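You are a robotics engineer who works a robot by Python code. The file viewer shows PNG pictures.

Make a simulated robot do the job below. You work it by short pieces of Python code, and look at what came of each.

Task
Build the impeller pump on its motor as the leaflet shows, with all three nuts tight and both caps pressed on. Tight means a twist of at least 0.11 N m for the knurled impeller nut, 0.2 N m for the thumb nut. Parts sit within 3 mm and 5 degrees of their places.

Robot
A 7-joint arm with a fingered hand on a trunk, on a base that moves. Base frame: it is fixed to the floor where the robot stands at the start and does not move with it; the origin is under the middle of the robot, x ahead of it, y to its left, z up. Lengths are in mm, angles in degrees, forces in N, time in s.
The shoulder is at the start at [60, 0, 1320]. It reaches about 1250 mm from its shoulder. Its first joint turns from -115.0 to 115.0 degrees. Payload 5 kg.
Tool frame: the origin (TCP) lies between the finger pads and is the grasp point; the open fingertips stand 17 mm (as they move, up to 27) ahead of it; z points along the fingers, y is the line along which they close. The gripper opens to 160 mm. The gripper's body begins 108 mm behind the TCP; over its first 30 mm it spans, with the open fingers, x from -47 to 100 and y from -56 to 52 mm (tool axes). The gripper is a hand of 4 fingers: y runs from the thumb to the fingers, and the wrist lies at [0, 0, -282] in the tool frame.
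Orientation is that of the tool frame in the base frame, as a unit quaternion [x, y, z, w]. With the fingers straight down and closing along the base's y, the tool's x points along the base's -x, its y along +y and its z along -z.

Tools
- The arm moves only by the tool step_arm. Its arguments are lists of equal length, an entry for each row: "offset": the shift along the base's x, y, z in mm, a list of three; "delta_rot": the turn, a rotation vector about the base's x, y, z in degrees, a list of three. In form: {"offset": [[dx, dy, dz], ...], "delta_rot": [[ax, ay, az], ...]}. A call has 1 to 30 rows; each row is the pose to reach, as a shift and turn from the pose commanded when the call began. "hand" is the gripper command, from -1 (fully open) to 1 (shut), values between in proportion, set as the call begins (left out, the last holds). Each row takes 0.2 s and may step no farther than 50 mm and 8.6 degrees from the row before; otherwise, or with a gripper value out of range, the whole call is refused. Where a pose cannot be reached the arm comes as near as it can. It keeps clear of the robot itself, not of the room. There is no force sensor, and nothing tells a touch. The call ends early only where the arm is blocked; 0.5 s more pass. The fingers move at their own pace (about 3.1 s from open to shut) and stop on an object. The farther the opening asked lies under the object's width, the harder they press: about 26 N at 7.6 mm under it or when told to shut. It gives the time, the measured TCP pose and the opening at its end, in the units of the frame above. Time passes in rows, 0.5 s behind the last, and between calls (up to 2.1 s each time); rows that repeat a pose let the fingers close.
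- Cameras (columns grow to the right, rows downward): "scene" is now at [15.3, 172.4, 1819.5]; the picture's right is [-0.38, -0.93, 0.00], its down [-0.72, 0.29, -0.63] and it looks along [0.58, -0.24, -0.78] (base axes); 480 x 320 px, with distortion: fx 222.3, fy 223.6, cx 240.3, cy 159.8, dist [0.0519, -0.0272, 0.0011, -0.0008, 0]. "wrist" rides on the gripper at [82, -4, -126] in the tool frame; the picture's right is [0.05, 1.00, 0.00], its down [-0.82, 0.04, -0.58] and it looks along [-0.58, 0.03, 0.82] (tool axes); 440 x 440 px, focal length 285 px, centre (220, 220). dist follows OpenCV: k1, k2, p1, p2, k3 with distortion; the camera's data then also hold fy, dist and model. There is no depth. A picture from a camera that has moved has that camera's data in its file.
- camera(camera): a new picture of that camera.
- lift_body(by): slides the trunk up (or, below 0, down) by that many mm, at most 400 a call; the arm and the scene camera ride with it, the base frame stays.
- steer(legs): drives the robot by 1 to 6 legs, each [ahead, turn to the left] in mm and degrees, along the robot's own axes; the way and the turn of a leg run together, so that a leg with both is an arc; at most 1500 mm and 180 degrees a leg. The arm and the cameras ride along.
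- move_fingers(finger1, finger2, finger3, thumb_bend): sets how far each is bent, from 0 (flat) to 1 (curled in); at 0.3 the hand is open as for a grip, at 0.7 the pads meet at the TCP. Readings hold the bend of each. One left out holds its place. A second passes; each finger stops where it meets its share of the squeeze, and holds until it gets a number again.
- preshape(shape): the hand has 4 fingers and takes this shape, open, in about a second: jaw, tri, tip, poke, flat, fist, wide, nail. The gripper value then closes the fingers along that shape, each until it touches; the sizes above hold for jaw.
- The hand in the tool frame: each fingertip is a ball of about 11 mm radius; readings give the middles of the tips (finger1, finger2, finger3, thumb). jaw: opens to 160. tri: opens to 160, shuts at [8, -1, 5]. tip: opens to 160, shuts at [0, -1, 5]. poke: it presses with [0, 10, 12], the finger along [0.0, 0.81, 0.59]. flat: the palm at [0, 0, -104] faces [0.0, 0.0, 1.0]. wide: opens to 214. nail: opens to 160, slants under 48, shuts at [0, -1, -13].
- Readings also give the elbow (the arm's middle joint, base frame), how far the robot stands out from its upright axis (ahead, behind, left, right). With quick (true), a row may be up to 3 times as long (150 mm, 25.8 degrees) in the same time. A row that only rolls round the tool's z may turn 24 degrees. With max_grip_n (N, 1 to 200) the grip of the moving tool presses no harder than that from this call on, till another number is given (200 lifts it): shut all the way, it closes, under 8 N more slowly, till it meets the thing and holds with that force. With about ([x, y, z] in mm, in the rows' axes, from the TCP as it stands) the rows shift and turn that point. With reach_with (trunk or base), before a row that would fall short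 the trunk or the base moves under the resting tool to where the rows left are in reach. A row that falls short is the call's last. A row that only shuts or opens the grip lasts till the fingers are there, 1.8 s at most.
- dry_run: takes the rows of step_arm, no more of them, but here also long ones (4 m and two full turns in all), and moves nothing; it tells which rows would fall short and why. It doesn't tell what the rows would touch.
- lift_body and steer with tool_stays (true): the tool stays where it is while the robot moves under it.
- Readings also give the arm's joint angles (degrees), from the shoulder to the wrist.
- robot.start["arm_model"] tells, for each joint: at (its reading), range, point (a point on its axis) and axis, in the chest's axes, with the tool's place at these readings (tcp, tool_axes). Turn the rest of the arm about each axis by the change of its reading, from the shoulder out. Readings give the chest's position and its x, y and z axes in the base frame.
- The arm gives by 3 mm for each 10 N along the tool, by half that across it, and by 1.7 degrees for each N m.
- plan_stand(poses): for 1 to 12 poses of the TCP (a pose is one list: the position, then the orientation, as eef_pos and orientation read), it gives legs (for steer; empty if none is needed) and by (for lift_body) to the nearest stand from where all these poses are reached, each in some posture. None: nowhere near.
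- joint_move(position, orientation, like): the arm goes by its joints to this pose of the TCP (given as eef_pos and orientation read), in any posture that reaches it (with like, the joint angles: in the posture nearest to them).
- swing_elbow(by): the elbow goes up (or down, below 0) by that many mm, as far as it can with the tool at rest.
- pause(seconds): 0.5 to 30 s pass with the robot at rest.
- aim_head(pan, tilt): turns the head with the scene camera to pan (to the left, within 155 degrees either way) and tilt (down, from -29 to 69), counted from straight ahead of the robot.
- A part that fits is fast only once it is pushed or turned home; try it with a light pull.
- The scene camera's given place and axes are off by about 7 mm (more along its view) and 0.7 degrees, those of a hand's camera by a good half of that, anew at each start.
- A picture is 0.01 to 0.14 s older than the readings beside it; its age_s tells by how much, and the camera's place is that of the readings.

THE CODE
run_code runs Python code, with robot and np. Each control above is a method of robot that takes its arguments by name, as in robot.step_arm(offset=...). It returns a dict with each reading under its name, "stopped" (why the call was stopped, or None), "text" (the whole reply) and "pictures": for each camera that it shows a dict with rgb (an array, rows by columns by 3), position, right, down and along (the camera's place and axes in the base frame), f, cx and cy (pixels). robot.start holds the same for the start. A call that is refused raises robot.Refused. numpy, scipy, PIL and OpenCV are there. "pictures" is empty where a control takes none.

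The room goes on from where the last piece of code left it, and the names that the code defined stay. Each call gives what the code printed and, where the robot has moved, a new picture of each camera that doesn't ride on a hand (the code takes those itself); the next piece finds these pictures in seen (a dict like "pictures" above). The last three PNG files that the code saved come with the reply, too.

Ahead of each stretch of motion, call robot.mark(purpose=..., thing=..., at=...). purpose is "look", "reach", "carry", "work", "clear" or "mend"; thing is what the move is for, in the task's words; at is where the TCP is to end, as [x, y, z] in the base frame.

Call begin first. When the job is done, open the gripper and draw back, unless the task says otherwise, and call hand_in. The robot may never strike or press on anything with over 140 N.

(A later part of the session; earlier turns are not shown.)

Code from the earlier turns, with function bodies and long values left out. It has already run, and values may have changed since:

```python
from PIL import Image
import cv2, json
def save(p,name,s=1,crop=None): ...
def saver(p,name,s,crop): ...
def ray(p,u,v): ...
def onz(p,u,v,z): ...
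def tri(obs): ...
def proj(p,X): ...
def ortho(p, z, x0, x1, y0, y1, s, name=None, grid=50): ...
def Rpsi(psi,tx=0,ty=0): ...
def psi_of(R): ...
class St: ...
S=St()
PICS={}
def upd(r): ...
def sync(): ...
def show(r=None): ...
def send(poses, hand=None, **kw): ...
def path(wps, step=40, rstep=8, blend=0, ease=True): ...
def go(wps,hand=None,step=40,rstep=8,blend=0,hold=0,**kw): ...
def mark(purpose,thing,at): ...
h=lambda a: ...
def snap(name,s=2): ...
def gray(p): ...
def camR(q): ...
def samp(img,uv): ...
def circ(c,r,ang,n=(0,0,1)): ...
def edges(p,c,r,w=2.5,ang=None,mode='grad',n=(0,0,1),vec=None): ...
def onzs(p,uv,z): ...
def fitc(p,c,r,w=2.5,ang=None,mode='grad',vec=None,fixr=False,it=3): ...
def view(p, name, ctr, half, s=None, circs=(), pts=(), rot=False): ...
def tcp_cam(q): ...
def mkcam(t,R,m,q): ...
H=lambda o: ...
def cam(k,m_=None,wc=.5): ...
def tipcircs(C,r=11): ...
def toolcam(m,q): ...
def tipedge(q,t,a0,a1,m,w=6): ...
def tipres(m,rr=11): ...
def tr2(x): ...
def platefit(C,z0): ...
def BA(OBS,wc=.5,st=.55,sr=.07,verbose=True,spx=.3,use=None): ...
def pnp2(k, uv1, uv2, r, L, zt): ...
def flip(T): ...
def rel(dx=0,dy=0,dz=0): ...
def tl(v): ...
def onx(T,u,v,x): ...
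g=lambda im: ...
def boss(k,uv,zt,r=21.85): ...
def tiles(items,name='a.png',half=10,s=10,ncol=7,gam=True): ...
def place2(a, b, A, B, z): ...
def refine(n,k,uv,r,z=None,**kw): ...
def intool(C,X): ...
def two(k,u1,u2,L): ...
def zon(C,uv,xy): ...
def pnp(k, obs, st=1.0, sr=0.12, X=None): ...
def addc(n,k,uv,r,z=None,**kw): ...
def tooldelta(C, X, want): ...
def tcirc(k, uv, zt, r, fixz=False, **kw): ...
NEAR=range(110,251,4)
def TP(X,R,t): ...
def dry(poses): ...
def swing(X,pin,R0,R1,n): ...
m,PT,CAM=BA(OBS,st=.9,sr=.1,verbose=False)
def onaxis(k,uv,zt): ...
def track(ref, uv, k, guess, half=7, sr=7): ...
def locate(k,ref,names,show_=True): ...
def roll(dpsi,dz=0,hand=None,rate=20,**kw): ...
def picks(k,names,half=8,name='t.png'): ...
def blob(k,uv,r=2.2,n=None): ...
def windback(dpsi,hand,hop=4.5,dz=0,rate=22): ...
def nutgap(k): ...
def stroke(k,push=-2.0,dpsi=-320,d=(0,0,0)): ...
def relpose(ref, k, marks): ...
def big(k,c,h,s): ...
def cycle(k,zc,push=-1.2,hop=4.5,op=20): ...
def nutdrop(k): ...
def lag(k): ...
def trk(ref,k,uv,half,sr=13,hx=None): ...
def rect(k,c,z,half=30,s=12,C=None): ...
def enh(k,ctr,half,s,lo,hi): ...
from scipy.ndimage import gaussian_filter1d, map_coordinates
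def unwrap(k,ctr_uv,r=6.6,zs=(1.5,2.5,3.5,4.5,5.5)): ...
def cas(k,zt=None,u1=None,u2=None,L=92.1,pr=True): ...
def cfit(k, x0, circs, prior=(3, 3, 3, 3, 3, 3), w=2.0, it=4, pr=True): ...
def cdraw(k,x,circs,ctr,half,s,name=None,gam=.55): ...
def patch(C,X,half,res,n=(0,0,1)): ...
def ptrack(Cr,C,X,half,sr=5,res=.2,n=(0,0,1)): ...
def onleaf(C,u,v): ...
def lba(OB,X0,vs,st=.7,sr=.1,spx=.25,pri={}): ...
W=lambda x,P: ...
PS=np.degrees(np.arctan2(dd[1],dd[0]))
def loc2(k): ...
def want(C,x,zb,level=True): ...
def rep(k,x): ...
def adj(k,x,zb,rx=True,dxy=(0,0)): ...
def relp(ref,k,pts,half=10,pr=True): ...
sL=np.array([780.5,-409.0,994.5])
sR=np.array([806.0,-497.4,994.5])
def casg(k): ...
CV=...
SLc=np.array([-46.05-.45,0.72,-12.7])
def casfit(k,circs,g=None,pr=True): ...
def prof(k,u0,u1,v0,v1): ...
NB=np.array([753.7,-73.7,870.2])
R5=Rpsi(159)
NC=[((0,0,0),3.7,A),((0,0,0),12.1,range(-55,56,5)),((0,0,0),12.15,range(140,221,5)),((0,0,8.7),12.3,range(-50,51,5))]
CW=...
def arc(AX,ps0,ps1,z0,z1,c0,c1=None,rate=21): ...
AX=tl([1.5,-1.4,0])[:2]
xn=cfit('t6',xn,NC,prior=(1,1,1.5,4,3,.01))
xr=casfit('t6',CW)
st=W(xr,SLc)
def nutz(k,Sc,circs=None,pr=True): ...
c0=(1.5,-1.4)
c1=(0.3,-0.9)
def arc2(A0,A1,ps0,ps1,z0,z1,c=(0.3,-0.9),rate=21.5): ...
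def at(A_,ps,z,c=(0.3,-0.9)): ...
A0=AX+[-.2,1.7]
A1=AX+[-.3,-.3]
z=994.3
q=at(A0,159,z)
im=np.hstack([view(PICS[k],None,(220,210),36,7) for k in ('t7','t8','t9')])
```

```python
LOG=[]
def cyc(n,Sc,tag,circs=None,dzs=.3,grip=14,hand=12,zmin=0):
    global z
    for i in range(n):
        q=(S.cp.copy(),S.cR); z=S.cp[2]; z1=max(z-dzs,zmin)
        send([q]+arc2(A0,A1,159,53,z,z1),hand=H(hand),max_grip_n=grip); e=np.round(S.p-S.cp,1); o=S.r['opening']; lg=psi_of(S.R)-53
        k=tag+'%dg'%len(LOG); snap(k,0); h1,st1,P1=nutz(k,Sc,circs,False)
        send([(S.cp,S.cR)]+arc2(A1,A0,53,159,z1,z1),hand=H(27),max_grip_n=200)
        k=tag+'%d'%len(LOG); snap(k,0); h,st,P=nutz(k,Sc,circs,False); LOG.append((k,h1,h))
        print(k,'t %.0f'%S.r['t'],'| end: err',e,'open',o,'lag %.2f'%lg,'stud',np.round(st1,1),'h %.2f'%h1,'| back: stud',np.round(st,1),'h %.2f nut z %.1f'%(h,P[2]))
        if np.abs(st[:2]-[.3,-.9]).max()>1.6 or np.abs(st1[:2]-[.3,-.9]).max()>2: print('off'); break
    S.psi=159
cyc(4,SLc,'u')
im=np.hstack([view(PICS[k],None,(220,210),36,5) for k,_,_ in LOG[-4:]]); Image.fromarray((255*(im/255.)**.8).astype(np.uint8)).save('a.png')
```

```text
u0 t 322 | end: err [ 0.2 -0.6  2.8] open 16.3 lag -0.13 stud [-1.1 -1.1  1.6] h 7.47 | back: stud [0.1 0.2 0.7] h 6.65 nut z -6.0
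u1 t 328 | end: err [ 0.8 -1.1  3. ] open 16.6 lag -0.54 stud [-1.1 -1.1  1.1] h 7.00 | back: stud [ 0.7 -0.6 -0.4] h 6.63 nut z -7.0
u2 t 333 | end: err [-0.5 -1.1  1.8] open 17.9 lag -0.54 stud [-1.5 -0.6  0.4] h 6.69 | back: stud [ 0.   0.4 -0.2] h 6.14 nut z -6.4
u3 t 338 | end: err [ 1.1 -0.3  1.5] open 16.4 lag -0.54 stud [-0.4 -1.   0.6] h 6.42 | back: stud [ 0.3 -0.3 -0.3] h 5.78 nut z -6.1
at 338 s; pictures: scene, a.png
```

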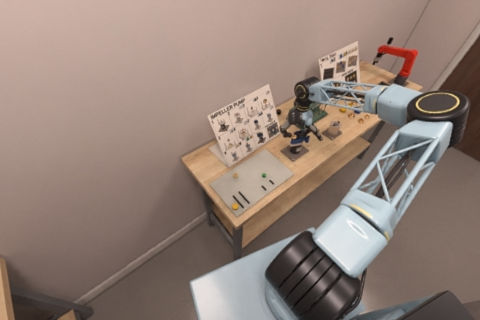

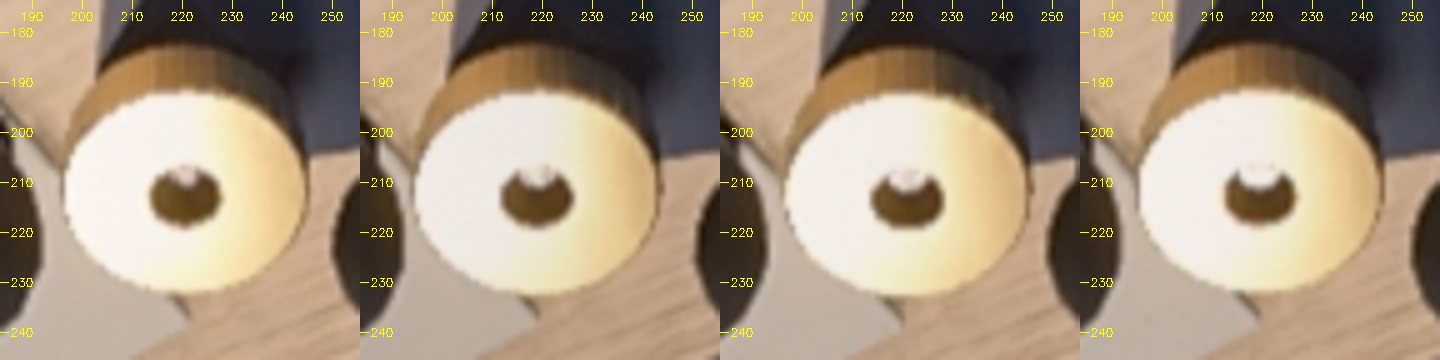

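```python
cyc(6,SLc,'u')
im=np.hstack([view(PICS[k],None,(220,212),16,8) for k,_,_ in LOG[-6:]]); Image.fromarray((255*(im/255.)**.8).astype(np.uint8)).save('a.png')
```

```text
u4 t 344 | end: err [-0.9 -0.4  2.6] open 18.5 lag -0.38 stud [-2.5 -0.5 -0.1] h 5.98 | back: stud [ 0.7 -0.2 -0.8] h 5.45 nut z -6.3
off
at 344 s; pictures: scene, a.png
```

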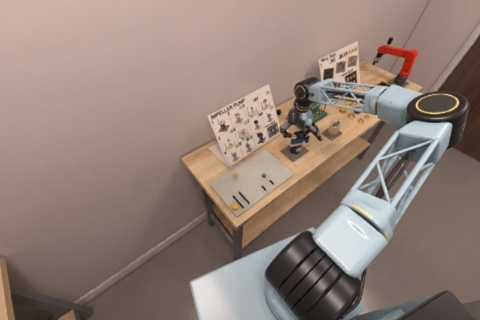

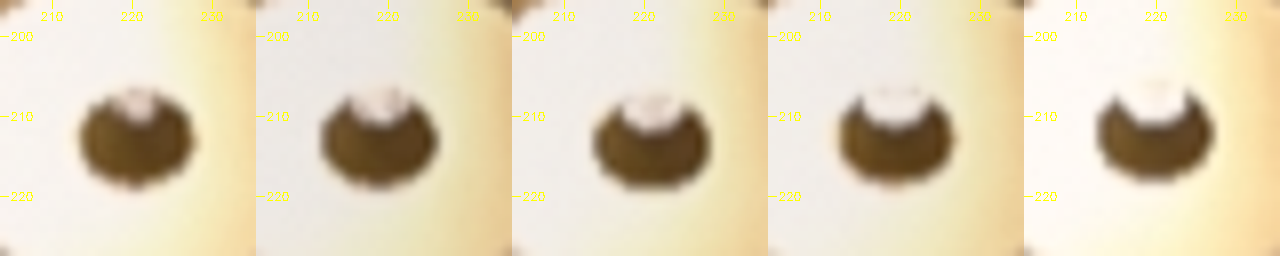

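```python
A0=A0+[-.2,-.5]; A1=A1+[.7,.9]
cyc(5,SLc,'u')
im=np.hstack([view(PICS[k],None,(220,212),16,8) for k,_,_ in LOG[-6:]]); Image.fromarray((255*(im/255.)**.8).astype(np.uint8)).save('a.png')
```

```text
u5 t 349 | end: err [-0.5 -2.6  0.5] open 18.1 lag -0.43 stud [-1.8 -0.8 -0.6] h 5.75 | back: stud [ 0.2 -0.4 -1. ] h 5.44 nut z -6.4
off
at 349 s; pictures: scene, a.png
```

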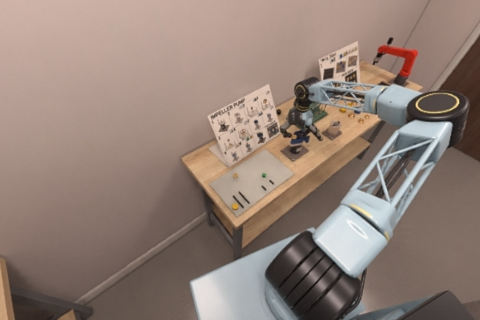

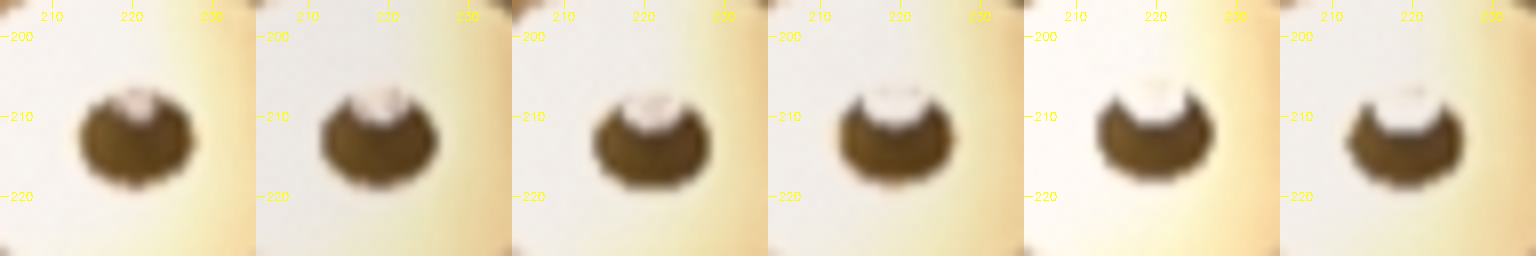

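```python
def cyc(n,Sc,tag,circs=None,dzs=.3,grip=14,hand=11,zmin=0):
    global z,A0
    for i in range(n):
        q=(S.cp.copy(),S.cR); z=S.cp[2]; z1=max(z-dzs,zmin)
        send([q]+arc2(A0,A1,159,53,z,z1),hand=H(hand),max_grip_n=grip); e=np.round(S.p-S.cp,1); o=S.r['opening']; lg=psi_of(S.R)-53
        k=tag+'%dg'%len(LOG); snap(k,0); h1,st1,P1=nutz(k,Sc,circs,False)
        send([(S.cp,S.cR)]+arc2(A1,A0,53,159,z1,z1),hand=H(27),max_grip_n=200)
        k=tag+'%d'%len(LOG); snap(k,0); h,st,P=nutz(k,Sc,circs,False); LOG.append((k,h1,h))
        print(k,'t %.0f'%S.r['t'],'| end: err',e,'open',o,'lag %.2f'%lg,'stud',np.round(st1,1),'h %.2f'%h1,'| back: stud',np.round(st,1),'h %.2f nut z %.1f'%(h,P[2]))
        if np.abs(st[:2]-[.3,-.9]).max()>1.8 or np.abs(st1[:2]-[.3,-.9]).max()>3.2: print('off'); break
    S.psi=159
cyc(5,SLc,'u')
im=np.hstack([view(PICS[k],None,(220,212),16,8) for k,_,_ in LOG[-6:]]); Image.fromarray((255*(im/255.)**.8).astype(np.uint8)).save('a.png')
save(PICS[LOG[-1][0]+'g'],'b.png',2)
```

```text
u6 t 354 | end: err [ 1.9 -0.6  2.2] open 16.3 lag -0.38 stud [ 0.6 -0.9 -0.3] h 5.46 | back: stud [-0.1 -0.7 -1.3] h 5.17 nut z -6.5
u7 t 360 | end: err [ 2.5 -0.9  2.4] open 18.5 lag -0.02 stud [ 0.3 -0.5 -1.3] h 5.21 | back: stud [ 0.1 -1.3 -1.7] h 4.90 nut z -6.6
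u8 t 365 | end: err [-0.6  0.2  1.2] open 16.7 lag -0.54 stud [ 0.2 -1.  -1.1] h 5.04 | back: stud [-0.  -1.2 -2. ] h 4.51 nut z -6.6
u9 t 370 | end: err [ 0.8 -1.1  1.3] open 18.0 lag -0.54 stud [-0.1 -1.1 -1.6] h 4.71 | back: stud [ 0.5 -0.7 -2.3] h 4.39 nut z -6.7
u10 t 376 | end: err [ 1.3 -1.   2.3] open 17.4 lag -0.38 stud [-1.2 -0.6 -1.8] h 4.48 | back: stud [ 0.4 -0.8 -2.5] h 3.86 nut z -6.3
at 376 s; pictures: scene, a.png, b.png
```

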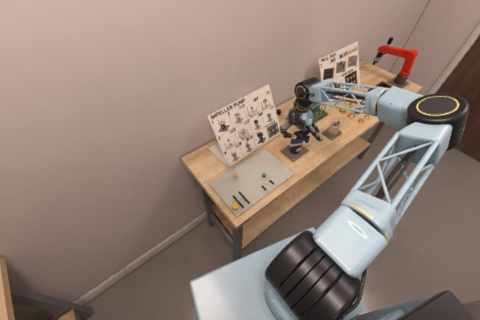

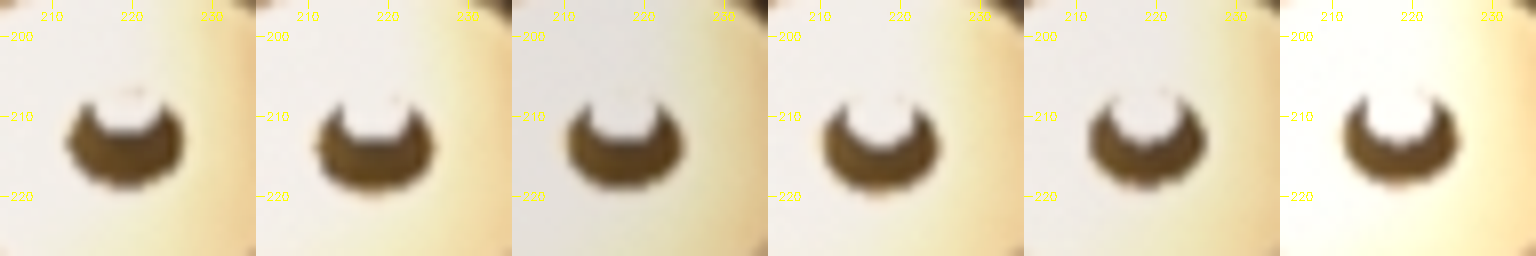

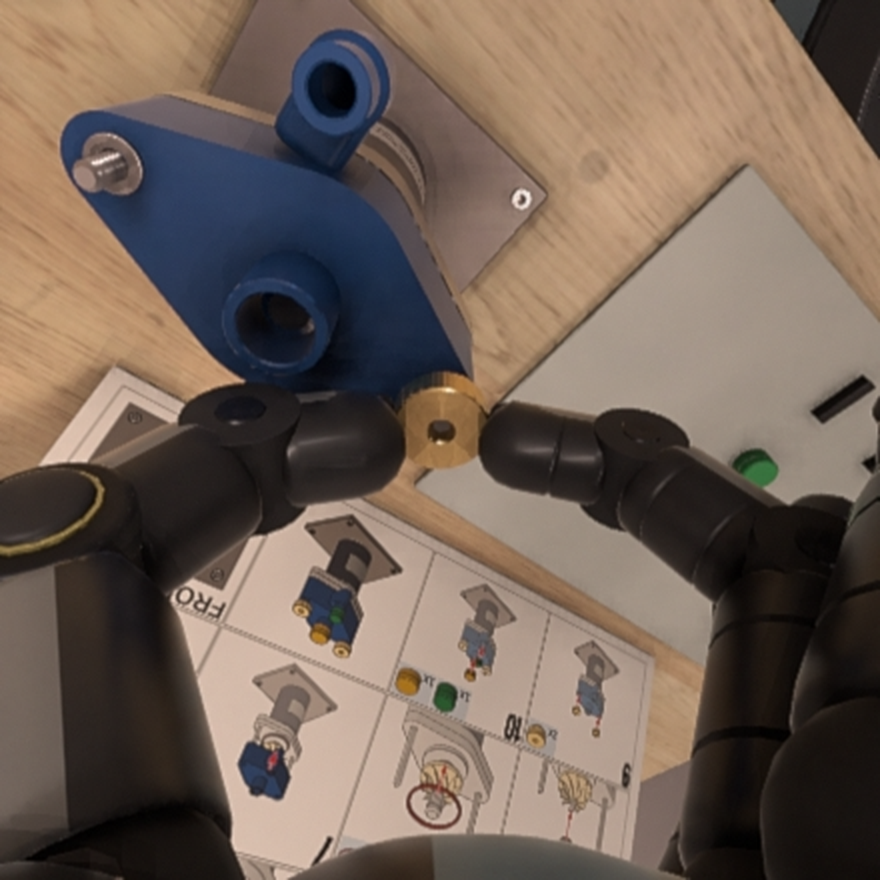

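```python
def gauge(k,Sc=None,circs=None):
    # dark crescent between the stud's tip and the far rim of the bore, px
    a=np.asarray(PICS[k]['rgb']).astype(float)[...,2]; h,st,P=nutz(k,SLc if Sc is None else Sc,circs,False); u=proj(toolcam(m,PICS[k]),P)[0]
    vs=np.arange(-5,9,.1); p=np.mean([map_coordinates(a,[u[1]+vs,np.full_like(vs,u[0]+d)],order=1) for d in (-1.5,-.75,0,.75,1.5)],0)
    hi=p[-8:].mean(); lo=p.min(); return float(np.sum(p<(hi+lo)/2)*.1)
print([round(gauge(k),1) for k,_,_ in LOG])
for i in range(5):
    g0=gauge(LOG[-1][0]); cyc(1,SLc,'u'); g1=gauge(LOG[-1][0]); print('   gauge',round(g1,1))
    if i>=1 and gauge(LOG[-3][0])-g1<.35: break
im=np.hstack([view(PICS[k],None,(220,212),16,8) for k,_,_ in LOG[-6:]]); Image.fromarray((255*(im/255.)**.8).astype(np.uint8)).save('a.png')
```

```text
[8.9, 8.3, 7.6, 7.4, 7.2, 7.0, 6.6, 6.3, 5.8, 5.7, 5.3]
u11 t 381 | end: err [ 0.1 -1.7  2.6] open 18.5 lag -0.28 stud [-1.9 -0.7 -2.2] h 4.41 | back: stud [-0.3 -0.6 -3.6] h 3.80 nut z -7.4
   gauge 5.2
u12 t 386 | end: err [ 1.  -1.2  2.1] open 17.9 lag -0.54 stud [-0.2 -0.6 -2.3] h 4.05 | back: stud [-0.2 -1.5 -3.5] h 3.46 nut z -7.0
   gauge 4.6
u13 t 392 | end: err [-0.2 -3.   2. ] open 17.8 lag -0.13 stud [-3.3 -0.4 -2.3] h 3.91 | back: stud [-0.  -1.1 -3.1] h 3.29 nut z -6.4
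off
   gauge 4.6
u14 t 397 | end: err [ 0.7 -0.8  2.7] open 17.4 lag -0.02 stud [-1.3 -0.6 -2.6] h 3.89 | back: stud [-0.6 -0.8 -3.6] h 2.80 nut z -6.4
   gauge 4.5
at 397 s; pictures: scene, a.png
```

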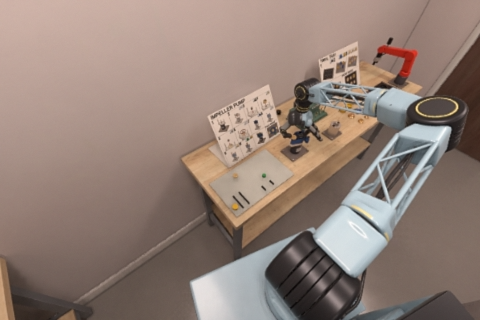

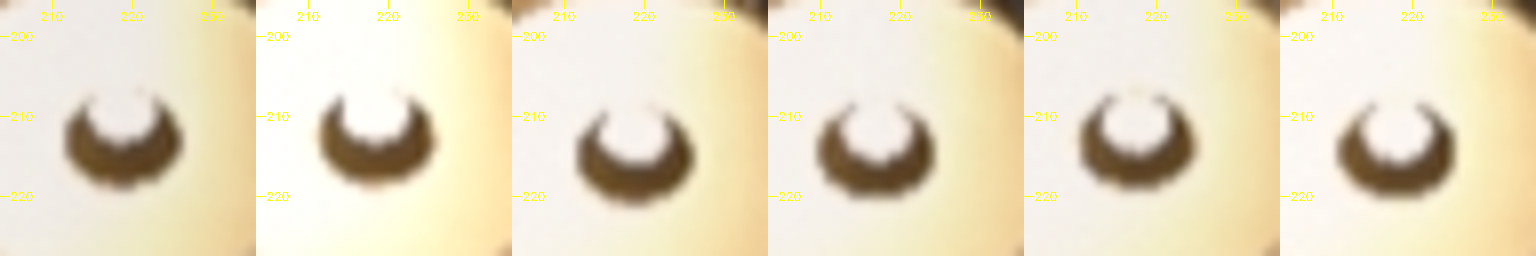

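```python
def knurl(k,Sc=SLc,circs=None,r=12.3):
    h,st,P=nutz(k,Sc,circs,False); T=toolcam(m,PICS[k]); a=np.asarray(PICS[k]['rgb']).astype(float).mean(2)
    x=cfit(k,[*P,0,0,0],NC[1:],prior=(.5,.5,.02,.02,.02,.01),pr=False)
    an=np.radians(np.arange(-60,60.1,.5)); rows=[]
    for zz in np.arange(1.5,7.6,.5):
        u=proj(T,x[:3]+np.stack([r*np.cos(an),r*np.sin(an),zz+0*an],1)); rows.append(map_coordinates(a,[u[:,1],u[:,0]],order=3))
    R_=np.array(rows); return R_-gaussian_filter1d(R_,12,axis=1)
out=[]
ks=[l[0] for l in LOG[-7:]]
KN={k:knurl(k) for k in ks}; KG={k:knurl(k+'g') for k in ks}
for K in (KN,KG):
    o=[]
    for k in ks: o+= [np.repeat(np.clip(128+14*K[k],0,255),6,0),np.zeros((6,241))]
    out.append(np.repeat(np.vstack(o),3,1))
Image.fromarray(np.hstack(out).astype(np.uint8)).save('a.png')
im=np.hstack([view(PICS[k+'g'],None,(220,210),28,5) for k,_,_ in LOG[-5:]]); Image.fromarray(np.clip((im.astype(float)-50)*2.2,0,255).astype(np.uint8)).save('b.png')
```

```text
at 397 s; pictures: a.png, b.png
```

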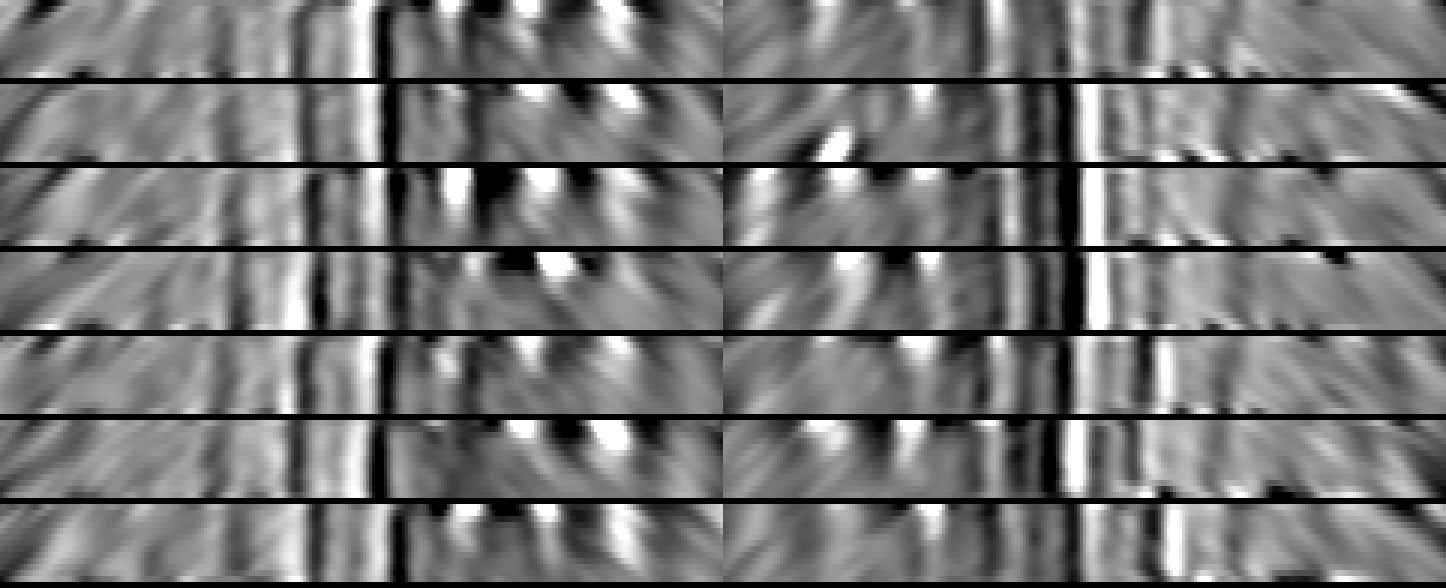

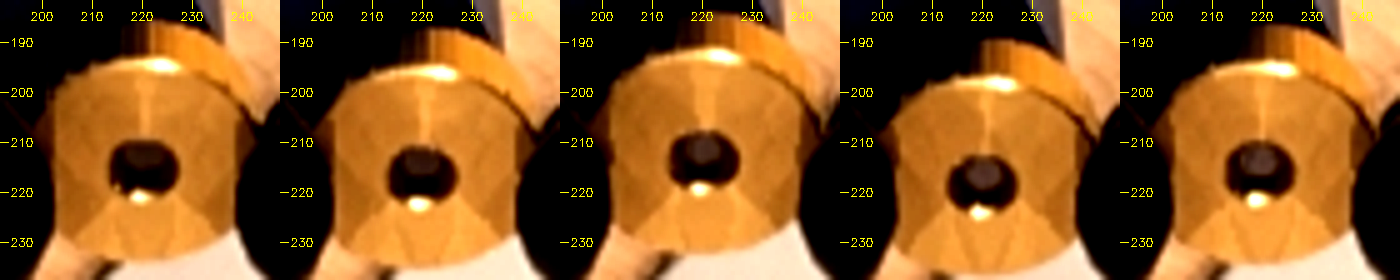

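```python
def phase(k,Sc=SLc,circs=None):
    K=knurl(k,Sc,circs); p=K[3:11].mean(0); p=np.gradient(gaussian_filter1d(p,1)); an=np.arange(-60,60.1,.5); w=np.exp(-(an/20)**2)
    zc=np.sum(np.minimum(p,0)*w*np.exp(2j*np.pi*an/(360/28))); return round(np.angle(zc)/2/np.pi*360/28,1)
print([phase(l[0]) for l in LOG])
z=S.cp[2]; z1=z-1.0
send([(S.cp.copy(),S.cR)]+arc2(A0,(A0+A1)/2,159,106,z,z1,rate=14),hand=1,max_grip_n=200); show()
snap('v0',0); nutz('v0',SLc,CV); print('lag %.2f'%(psi_of(cam('v0')['R'])-106), phase('v0',SLc,CV))
im=view(PICS['v0'],None,(220,210),36,10); Image.fromarray((255*(im/255.)**.8).astype(np.uint8)).save('a.png')
```

```text
[np.float64(3.6), np.float64(3.1), np.float64(2.5), np.float64(6.0), np.float64(4.1), np.float64(2.7), np.float64(1.1), np.float64(1.9), np.float64(-4.5), np.float64(-3.5), np.float64(-2.4), np.float64(-2.3), np.float64(-3.9), np.float64(-5.8), np.float64(-2.2)]
t 399.6 pos [779.4, -411.5, 991.2] psi 106.1 z-axis [ 0. -0. -1.] err [ 1.3 -2.8  2.7] open 18.2 nail stop None
   tips [[30.4, 115.6, -8.2], [0.2, 18.2, -12.8], [-29.8, 117.3, -8.8], [0.2, -23.5, -14.1]] bend [0.1, 0.72, 0.08, 0.55] j [72.5, 73.0, 65.2, 90.9, 108.1, -65.8, -5.4]
v0 stud in tool [-1.72 -0.65 -3.42] nut top 3.30 above stud, tool z -6.72, dy -0.54, r 3.60
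lag 0.11 2.0
at 400 s; pictures: scene, a.png
```

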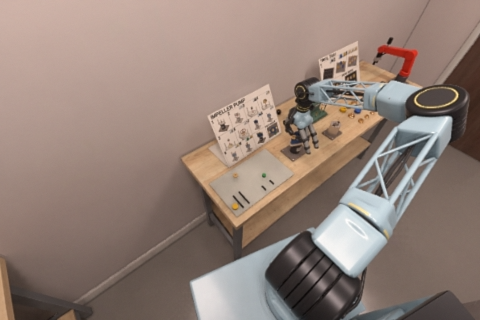

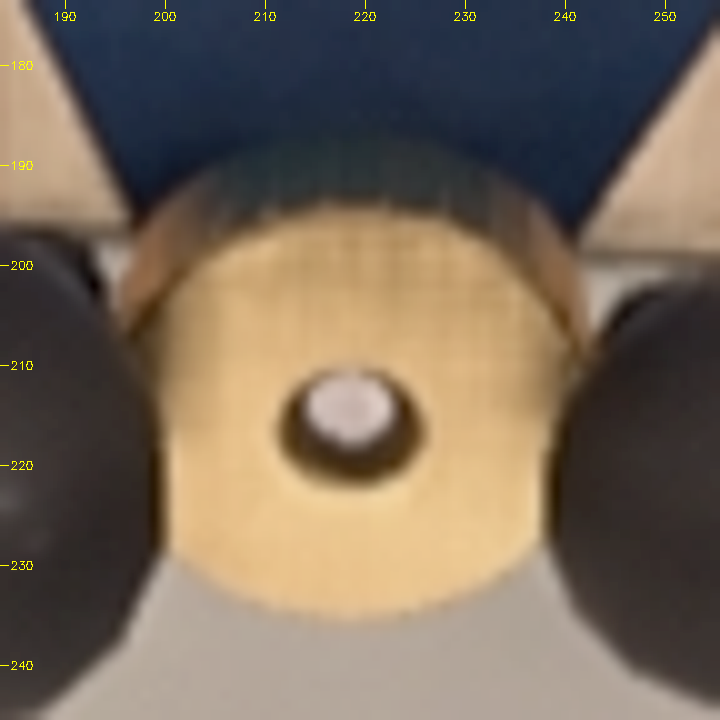

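```python
Am=(A0+A1)/2
send([(S.cp.copy(),S.cR)]+arc2(Am,A0,106,159,S.cp[2],981.3,rate=8),hand=H(34),max_grip_n=200); S.psi=159; show()
snap('v1',1); nutz('v1',SLc); print(phase('v1'),gauge('v1'))
im=view(PICS['v1'],None,(220,215),50,8); Image.fromarray((255*(im/255.)**.7).astype(np.uint8)).save('a.png')
```

```text
t 402.9 pos [779.7, -410.7, 982.5] psi 159.0 z-axis [ 0. -0. -1.] err [ 1.7 -1.6  1.2] open 33.9 nail stop None
   tips [[29.4, 123.5, -15.1], [0.9, 27.1, -11.9], [-28.5, 123.5, -14.3], [0.3, -30.2, -14.7]] bend [0.02, 0.66, 0.02, 0.52] j [73.8, 76.7, 68.8, 90.7, 104.0, -69.2, -57.3]
v1 stud in tool [  0.13  -0.32 -11.97] nut top 2.93 above stud, tool z -14.89, dy -0.61, r 3.65
-0.1 4.9
at 403 s; pictures: scene, w_v1.png, a.png
```

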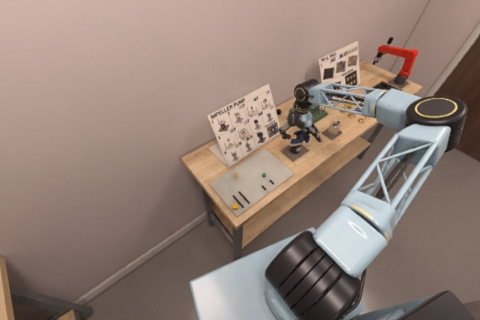

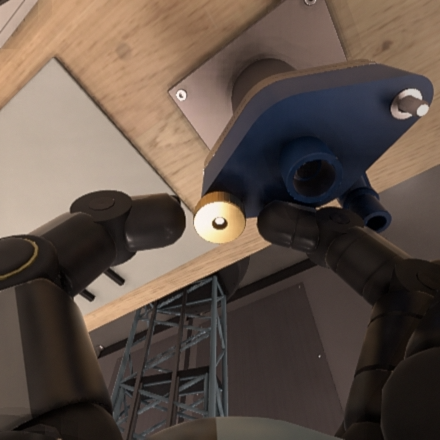

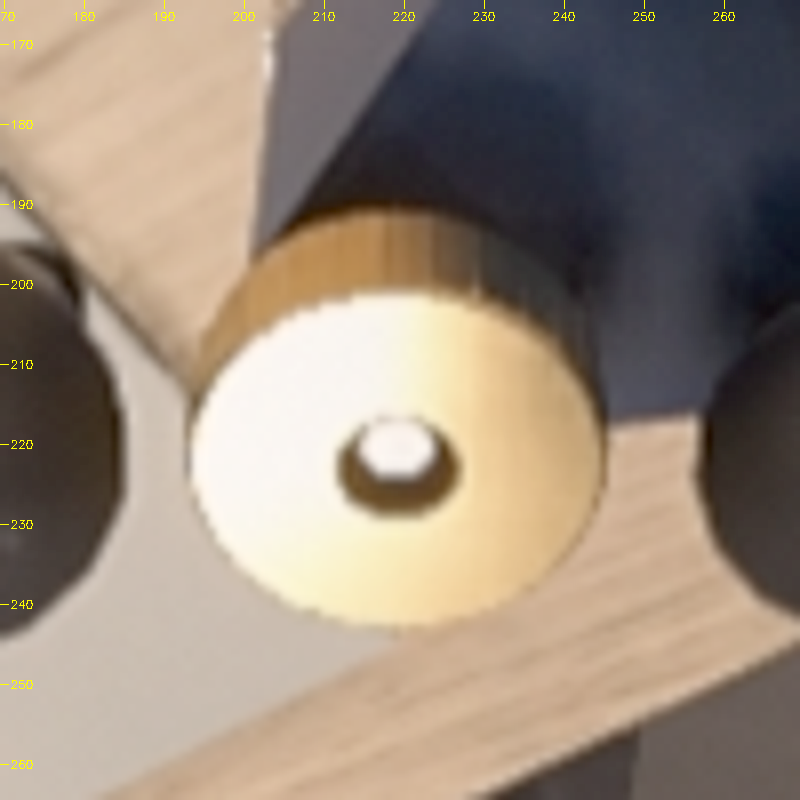

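```python
def yawlag(k,ps,circs=None):
    xr=casfit(k,circs or CW,pr=False); return round(PS+xr[5]-ps,2)
lerp=lambda ps:A0+(A1-A0)*(159-ps)/106
send([(S.cp.copy(),S.cR)],hand=1,max_grip_n=200); show(); snap('v2',0); nutz('v2',SLc); print('phase',phase('v2'),'lag',yawlag('v1',159),yawlag('v2',159))
send(arc2(lerp(159),lerp(127),159,127,S.cp[2],S.cp[2]-.3,rate=11)); S.psi=127; show()
snap('v3',0); nutz('v3',SLc,CV); print('phase',phase('v3',SLc,CV),'lag',yawlag('v3',127,CV))
im=np.hstack([view(PICS[k],None,(220,218),36,9) for k in ('v2','v3')]); Image.fromarray((255*(im/255.)**.7).astype(np.uint8)).save('a.png')
```

```text
t 404.4 pos [778.5, -410.2, 980.3] psi 158.9 z-axis [ 0. -0. -1.] err [ 0.5 -1.1 -1. ] open 18.6 nail stop None
   tips [[30.2, 110.9, -3.7], [-0.1, 17.7, -12.8], [-29.9, 109.8, -4.5], [0.3, -23.5, -15.2]] bend [0.14, 0.72, 0.14, 0.55] j [73.8, 76.7, 68.8, 90.8, 104.0, -69.1, -57.1]
v2 stud in tool [  0.85  -0.56 -13.42] nut top 2.80 above stud, tool z -16.22, dy -0.52, r 3.63
phase -0.7 lag 0.51 0.31
t 406.4 pos [778.8, -409.6, 982.1] psi 127.3 z-axis [ 0. -0. -1.] err [ 0.8 -0.7  1.1] open 17.8 nail stop None
   tips [[29.9, 94.9, 3.6], [-0.1, 17.7, -12.8], [-30.5, 95.3, 5.0], [0.3, -23.5, -15.2]] bend [0.27, 0.72, 0.27, 0.55] j [73.0, 75.3, 66.6, 90.8, 105.5, -67.2, -25.7]
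v3 stud in tool [ -0.69  -0.28 -12.76] nut top 3.05 above stud, tool z -15.81, dy -0.94, r 3.68
phase -4.9 lag 0.57
at 406 s; pictures: scene, a.png
```

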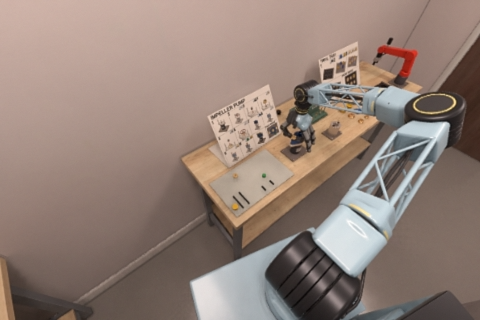

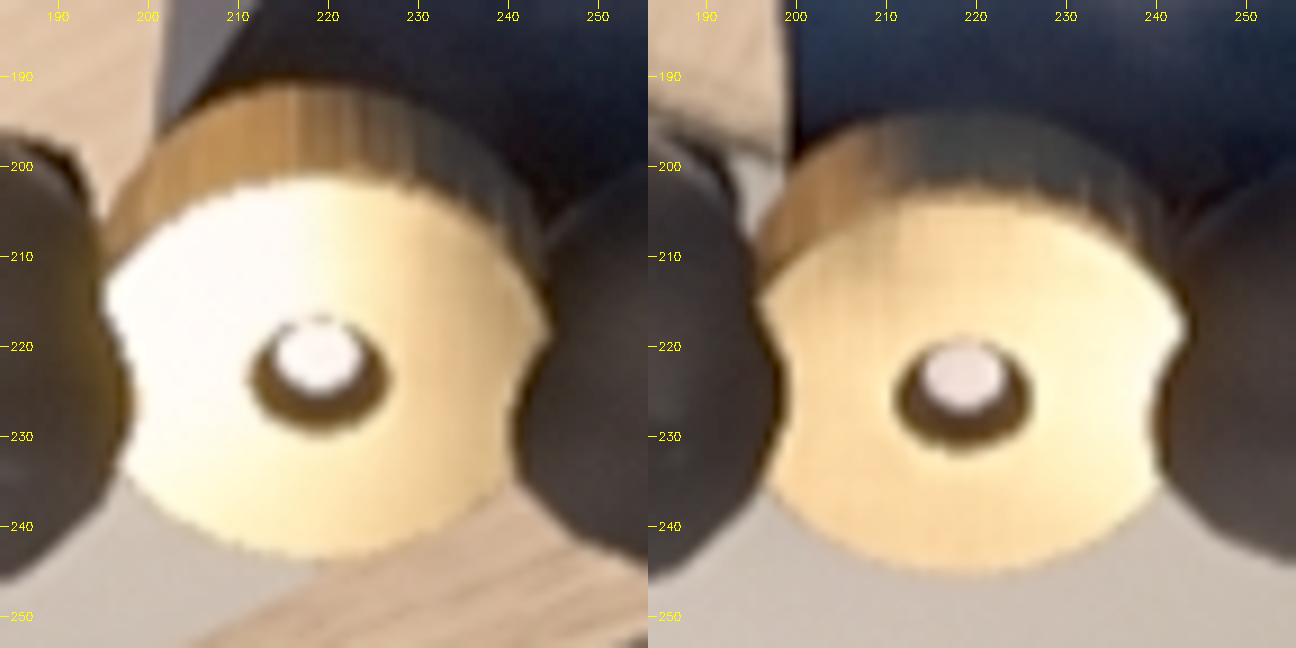

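```python
send(arc2(lerp(127),lerp(95),127,95,S.cp[2],S.cp[2],rate=11)); S.psi=95; show()
snap('v4',0); nutz('v4',SLc,CV); print('phase',phase('v4',SLc,CV),'lag',yawlag('v4',95,CV))
im=np.hstack([view(PICS[k],None,(220,218),36,9) for k in ('v3','v4')]); Image.fromarray((255*(im/255.)**.7).astype(np.uint8)).save('a.png')
o=[]
for k,c in [('v1',CW),('v2',CW),('v3',CV),('v4',CV)]: o+=[np.repeat(np.clip(128+25*knurl(k,SLc,c),0,255),8,0),np.zeros((6,241))]
Image.fromarray(np.repeat(np.vstack(o),5,1).astype(np.uint8)).save('b.png')
for l in LOG[-6:]: print(l[0],yawlag(l[0]+'g',53),yawlag(l[0],159))
print('v0',yawlag('v0',106,CV),'r8',yawlag('r8',105.8,CV))
```

```text
t 407.7 pos [779.3, -413.7, 981.0] psi 94.8 z-axis [ 0.  0. -1.] err [ 1.1 -5.1  0. ] open 17.1 nail stop None
   tips [[29.9, 94.9, 3.6], [0.0, 17.6, -12.5], [-30.5, 95.3, 5.0], [0.3, -23.5, -15.2]] bend [0.27, 0.72, 0.27, 0.55] j [71.9, 73.1, 63.6, 90.4, 108.7, -64.6, 5.4]
v4 stud in tool [ -4.55  -0.48 -13.43] nut top 2.75 above stud, tool z -16.18, dy -0.89, r 3.72
phase 6.3 lag 0.31
u9 0.02 -0.12
u10 -0.13 -0.01
u11 -0.26 0.1
u12 0.02 -0.19
u13 0.37 0.18
u14 0.73 0.5
v0 0.82 r8 0.22
at 408 s; pictures: scene, a.png, b.png
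```

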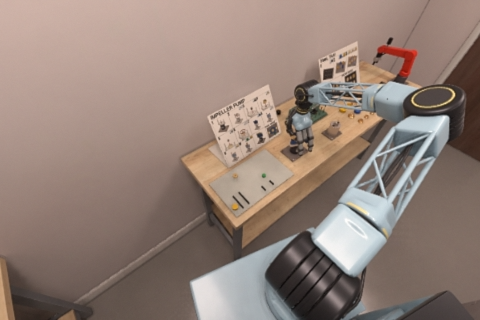

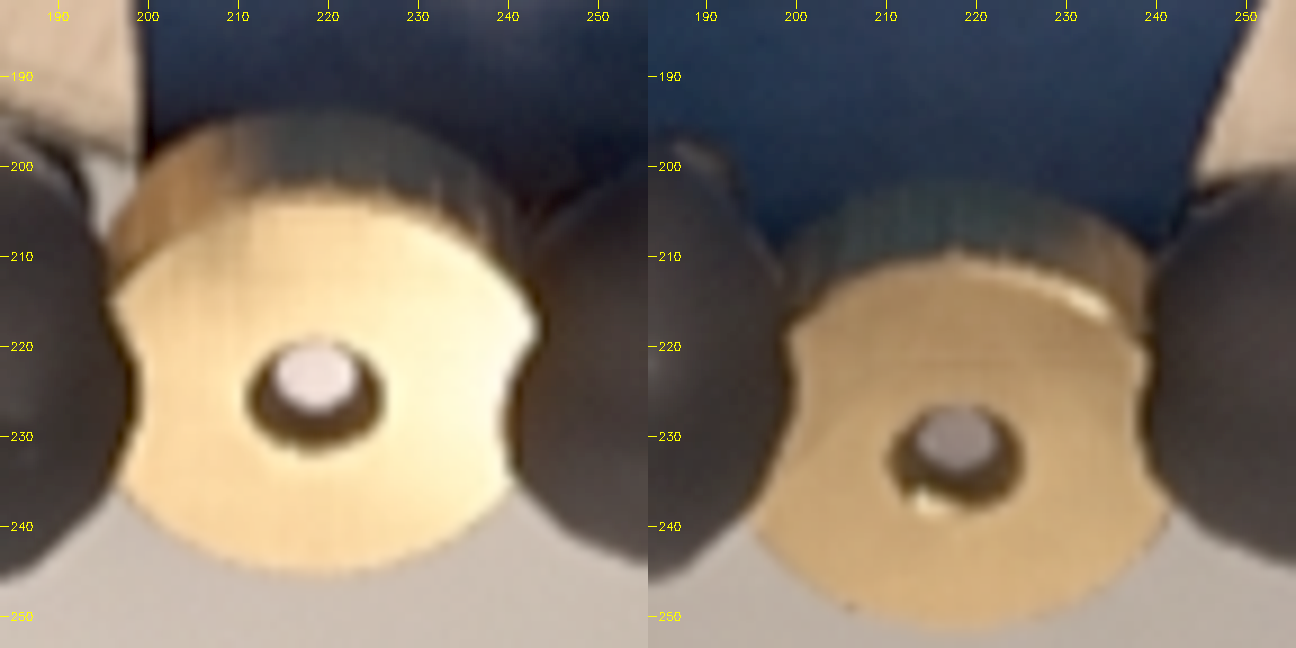

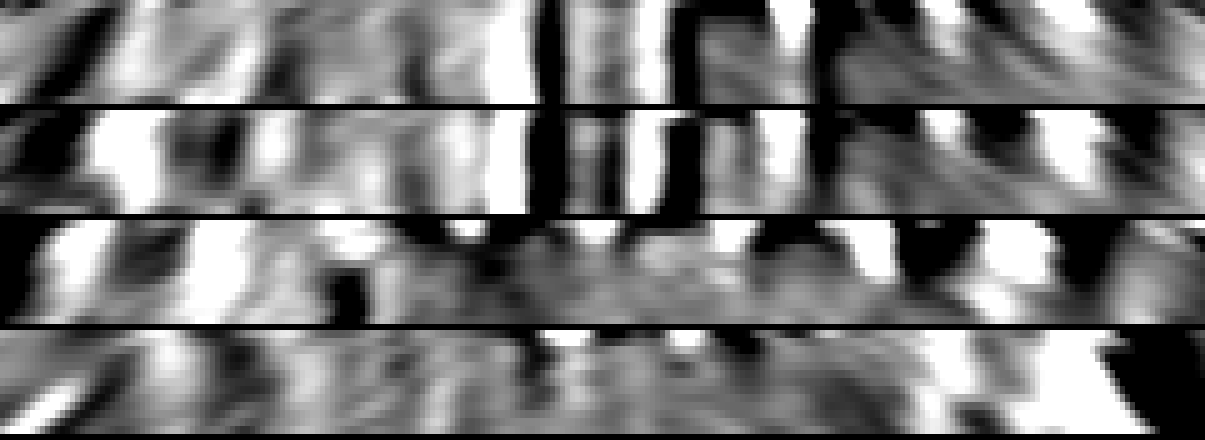

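```python
mark('clear','thumb nut',[779,-405,1022])
send([(S.cp.copy(),S.cR)],hand=H(34),max_grip_n=200); show()
snap('v5',0); nutz('v5',SLc,CV); print('phase',phase('v5',SLc,CV),'lag',yawlag('v5',95,CV))
im=np.hstack([view(PICS[k],None,(220,218),36,9) for k in ('v4','v5')]); Image.fromarray((255*(im/255.)**.7).astype(np.uint8)).save('a.png')
```

```text
t 409.6 pos [780.0, -409.4, 981.4] psi 94.9 z-axis [ 0. -0. -1.] err [ 1.8 -0.8  0.4] open 35.1 nail stop None
   tips [[29.5, 124.4, -14.2], [-0.2, 28.2, -12.0], [-29.8, 122.9, -13.7], [-0.2, -30.8, -14.3]] bend [0.02, 0.66, 0.03, 0.52] j [71.8, 72.9, 63.5, 90.6, 108.5, -64.6, 5.7]
v5 stud in tool [ -0.98   0.37 -12.62] nut top 3.01 above stud, tool z -15.63, dy -0.94, r 3.72
phase 2.8 lag 0.47
at 410 s; pictures: scene, a.png
```

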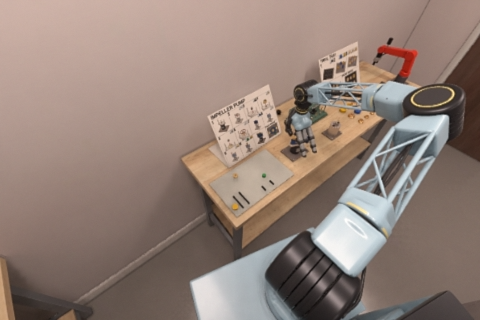

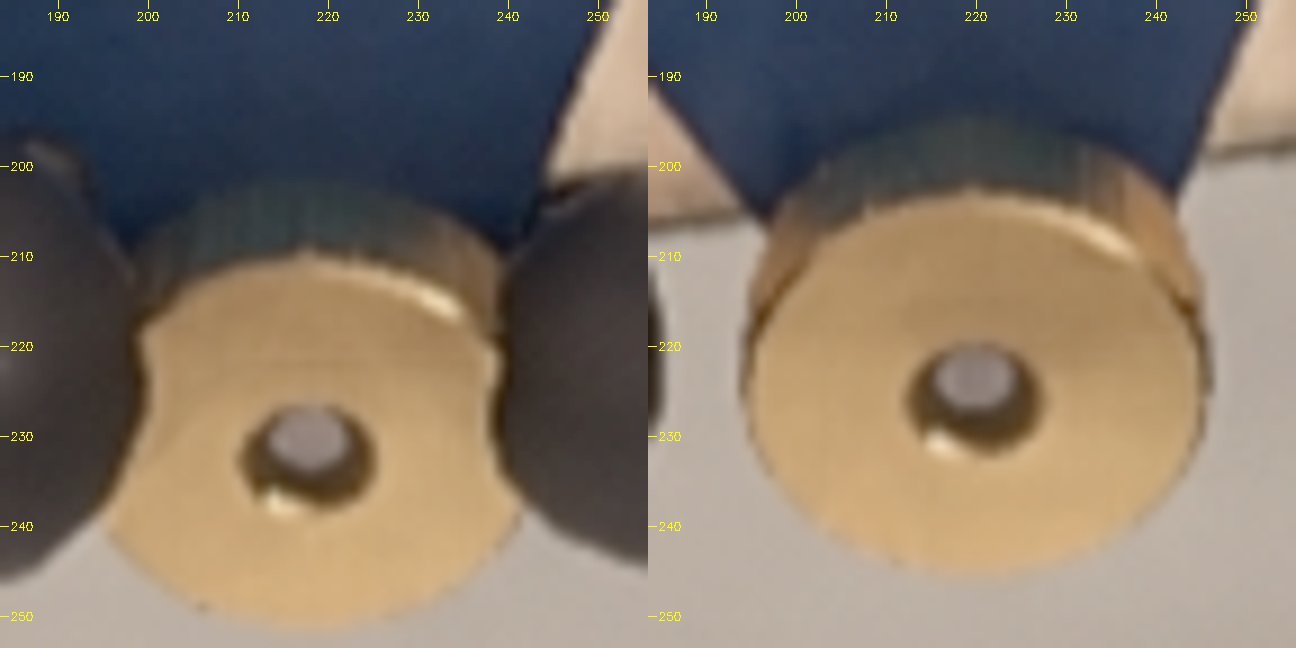

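```python
p0=S.cp.copy()
mark('reach','thumb nut',[NB[0],NB[1],856])
go([(np.array([p0[0],p0[1],1016]),S.cR),(np.array([775,-355,1020]),Rpsi(105)),(np.array([755,-90,912]),R5),(np.array([NB[0]-1.6,NB[1]+1,893]),R5),(np.array([NB[0]-1.6,NB[1]+1,877]),R5)],blend=12,step=30); S.psi=159
snap('w1'); C=cam('w1'); zt=C['tcp'][2]-870; print(C['tcp'])
u=tuple(proj(C,NB)[0]); print(tcirc('w1',u,zt,3.65,fixz=True),tcirc('w1',u,zt,12.05,fixz=True,ang=NEAR))
```

```text
t 413.1 pos [752.2, -73.8, 879.5] psi 159.0 z-axis [-0. -0. -1.] err [ 0.1 -1.1  2.5] open 35.0 nail stop None
   tips [[30.1, 124.6, -15.2], [-0.2, 28.2, -12.0], [-30.0, 124.7, -15.4], [-0.2, -30.8, -14.3]] bend [0.02, 0.66, 0.02, 0.52] j [53.8, 79.4, 61.5, 112.0, 89.7, -59.8, -13.5]
[751.99 -73.4  879.21]
(array([ 0.09, -2.86,  9.21]), np.float64(3.67), 0.06, array([215.73, 197.21])) (array([ 0.25, -2.72,  9.21]), np.float64(12.16), 0.06, array([215.99, 196.96]))
at 413 s; pictures: scene, w_w1.png
```

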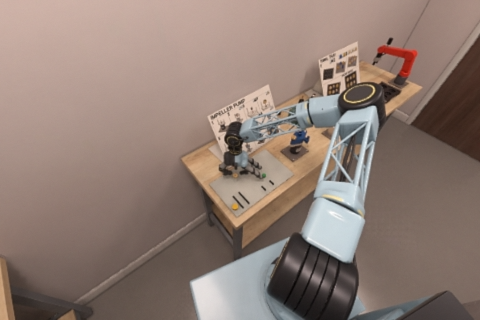

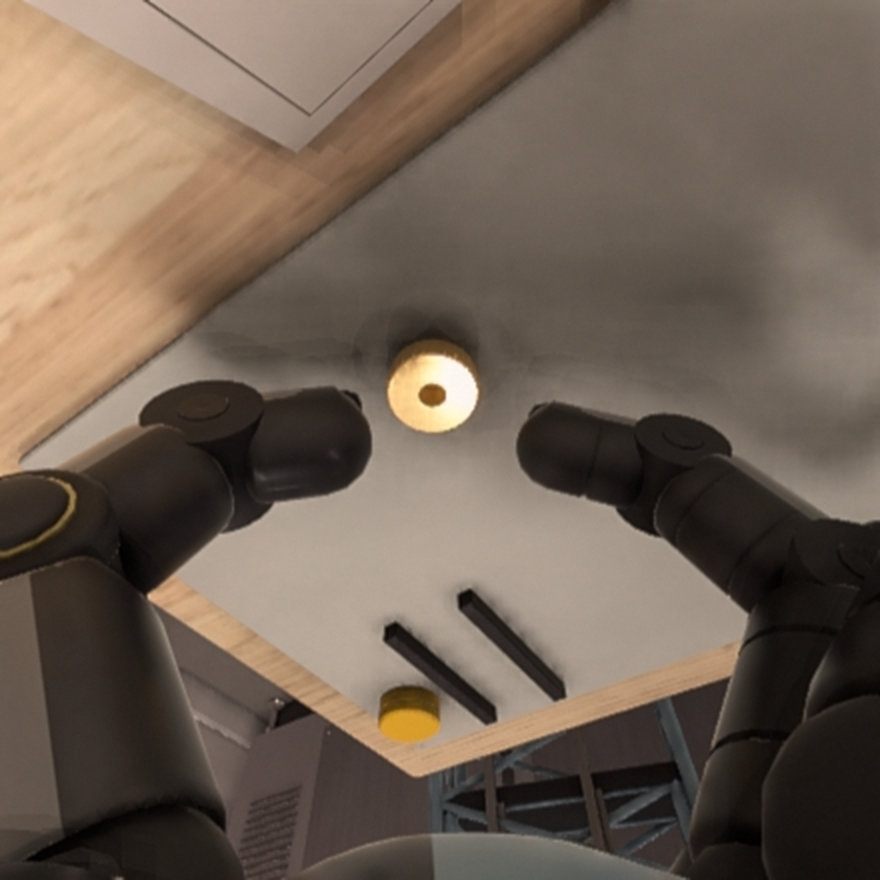

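```python
p=tl([0.1,-1.7,0])
go([(np.array([p[0],p[1],866]),R5),(np.array([p[0],p[1],853.8]),R5)],step=7)
snap('w2',0); C=cam('w2'); zt=C['tcp'][2]-870; print(C['tcp'],tcirc('w2',tuple(proj(toolcam(m,PICS['w2']),[0,-.9,zt])[0]),zt,3.65,fixz=True))
im=view(PICS['w2'],None,(220,215),50,8); Image.fromarray((255*(im/255.)**.7).astype(np.uint8)).save('a.png')
```

```text
t 414.4 pos [754.1, -72.3, 855.4] psi 159.0 z-axis [ 0. -0. -1.] err [ 1.3 -1.2  1.6] open 35.0 nail stop None
   tips [[30.1, 124.6, -15.2], [-0.2, 28.2, -12.0], [-30.0, 124.7, -15.4], [-0.2, -30.8, -14.3]] bend [0.02, 0.66, 0.02, 0.52] j [52.8, 81.0, 59.7, 110.8, 88.0, -58.6, -12.9]
[753.53 -72.13 854.89] (array([  0.43,  -0.21, -15.11]), np.float64(3.8), 0.04, array([220.78, 223.13]))
at 414 s; pictures: scene, a.png
```

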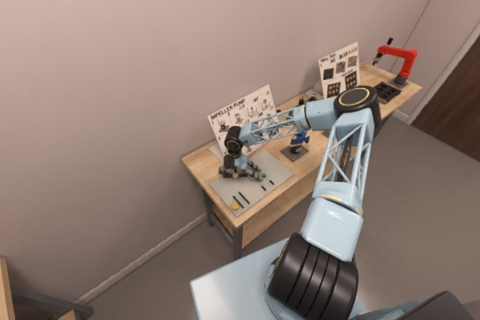

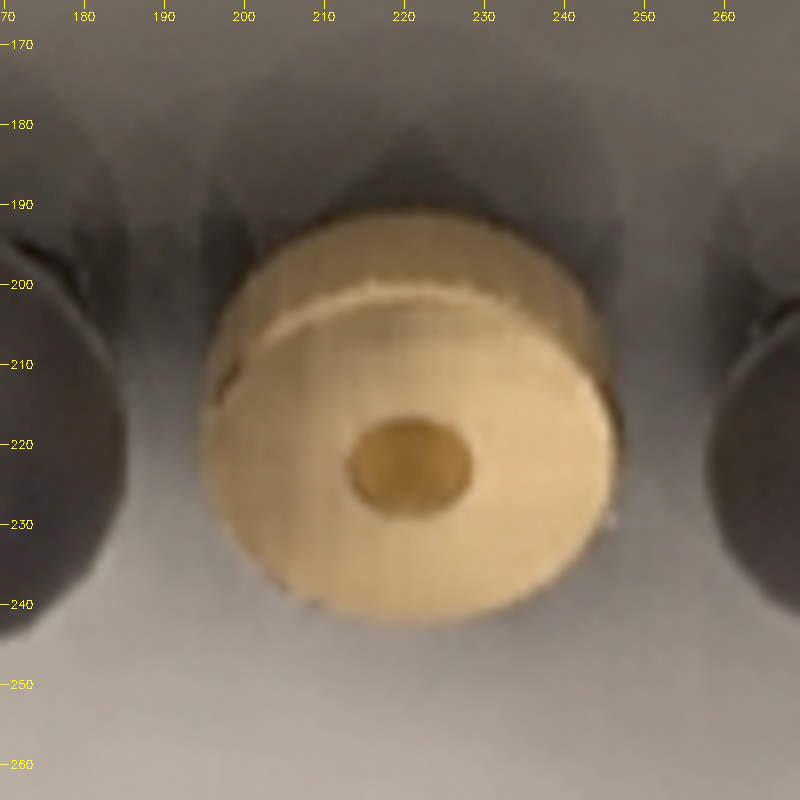

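```python
go([(rel(dz=-0.5),R5)],hand=1,max_grip_n=12,hold=1)
snap('w3',0)
mark('carry','thumb nut',[sR[0],sR[1],988])
go([(rel(dz=22),R5)],step=7.5)
snap('w4',0)
xn0=cfit('w2',[.43,-.21,-15.1,0,0,0],NC,prior=(1,1,.3,2,2,.01)); xn=cfit('w4',[.43,-1,-14.5,0,0,0],NC,prior=(1,1,1,3,3,.01))
Image.fromarray(np.hstack([cdraw('w3',xn,[],(220,218),32,10,gam=.8),cdraw('w4',xn,NC,(220,218),32,10,gam=.8)])).save('a.png')
```

```text
t 416.1 pos [753.5, -73.5, 855.5] psi 158.9 z-axis [-0.01 -0.01 -1.  ] err [ 0.7 -2.4  2.2] open 19.6 nail stop None
   tips [[30.8, 115.0, -6.9], [0.0, 19.3, -12.5], [-29.3, 114.3, -6.0], [0.2, -22.6, -13.4]] bend [0.1, 0.71, 0.11, 0.55] j [52.5, 80.7, 59.6, 110.8, 88.0, -59.2, -12.6]
t 417.3 pos [753.4, -70.4, 876.3] psi 158.9 z-axis [ 0. -0. -1.] err [0.6 0.7 1. ] open 19.5 nail stop None
   tips [[29.7, 96.3, 3.4], [0.0, 19.3, -12.5], [-30.2, 94.6, 4.2], [0.2, -22.6, -13.4]] bend [0.26, 0.71, 0.27, 0.55] j [53.3, 79.2, 61.0, 111.7, 89.9, -59.3, -13.4]
w2 pose [  0.79  -0.23 -15.59  -0.09   0.99   0.  ] sd [0.36 0.03 0.49 0.3  0.47 0.01] dr [ 0.1   0.1  -0.06  0.09] res 0.11
w4 pose [  0.02  -0.85 -16.     1.86   0.68   0.  ] sd [0.21 0.02 0.29 0.29 0.31 0.01] dr [ 0.05  0.04 -0.02 -0.  ] res 0.09
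at 417 s; pictures: scene, a.png
```

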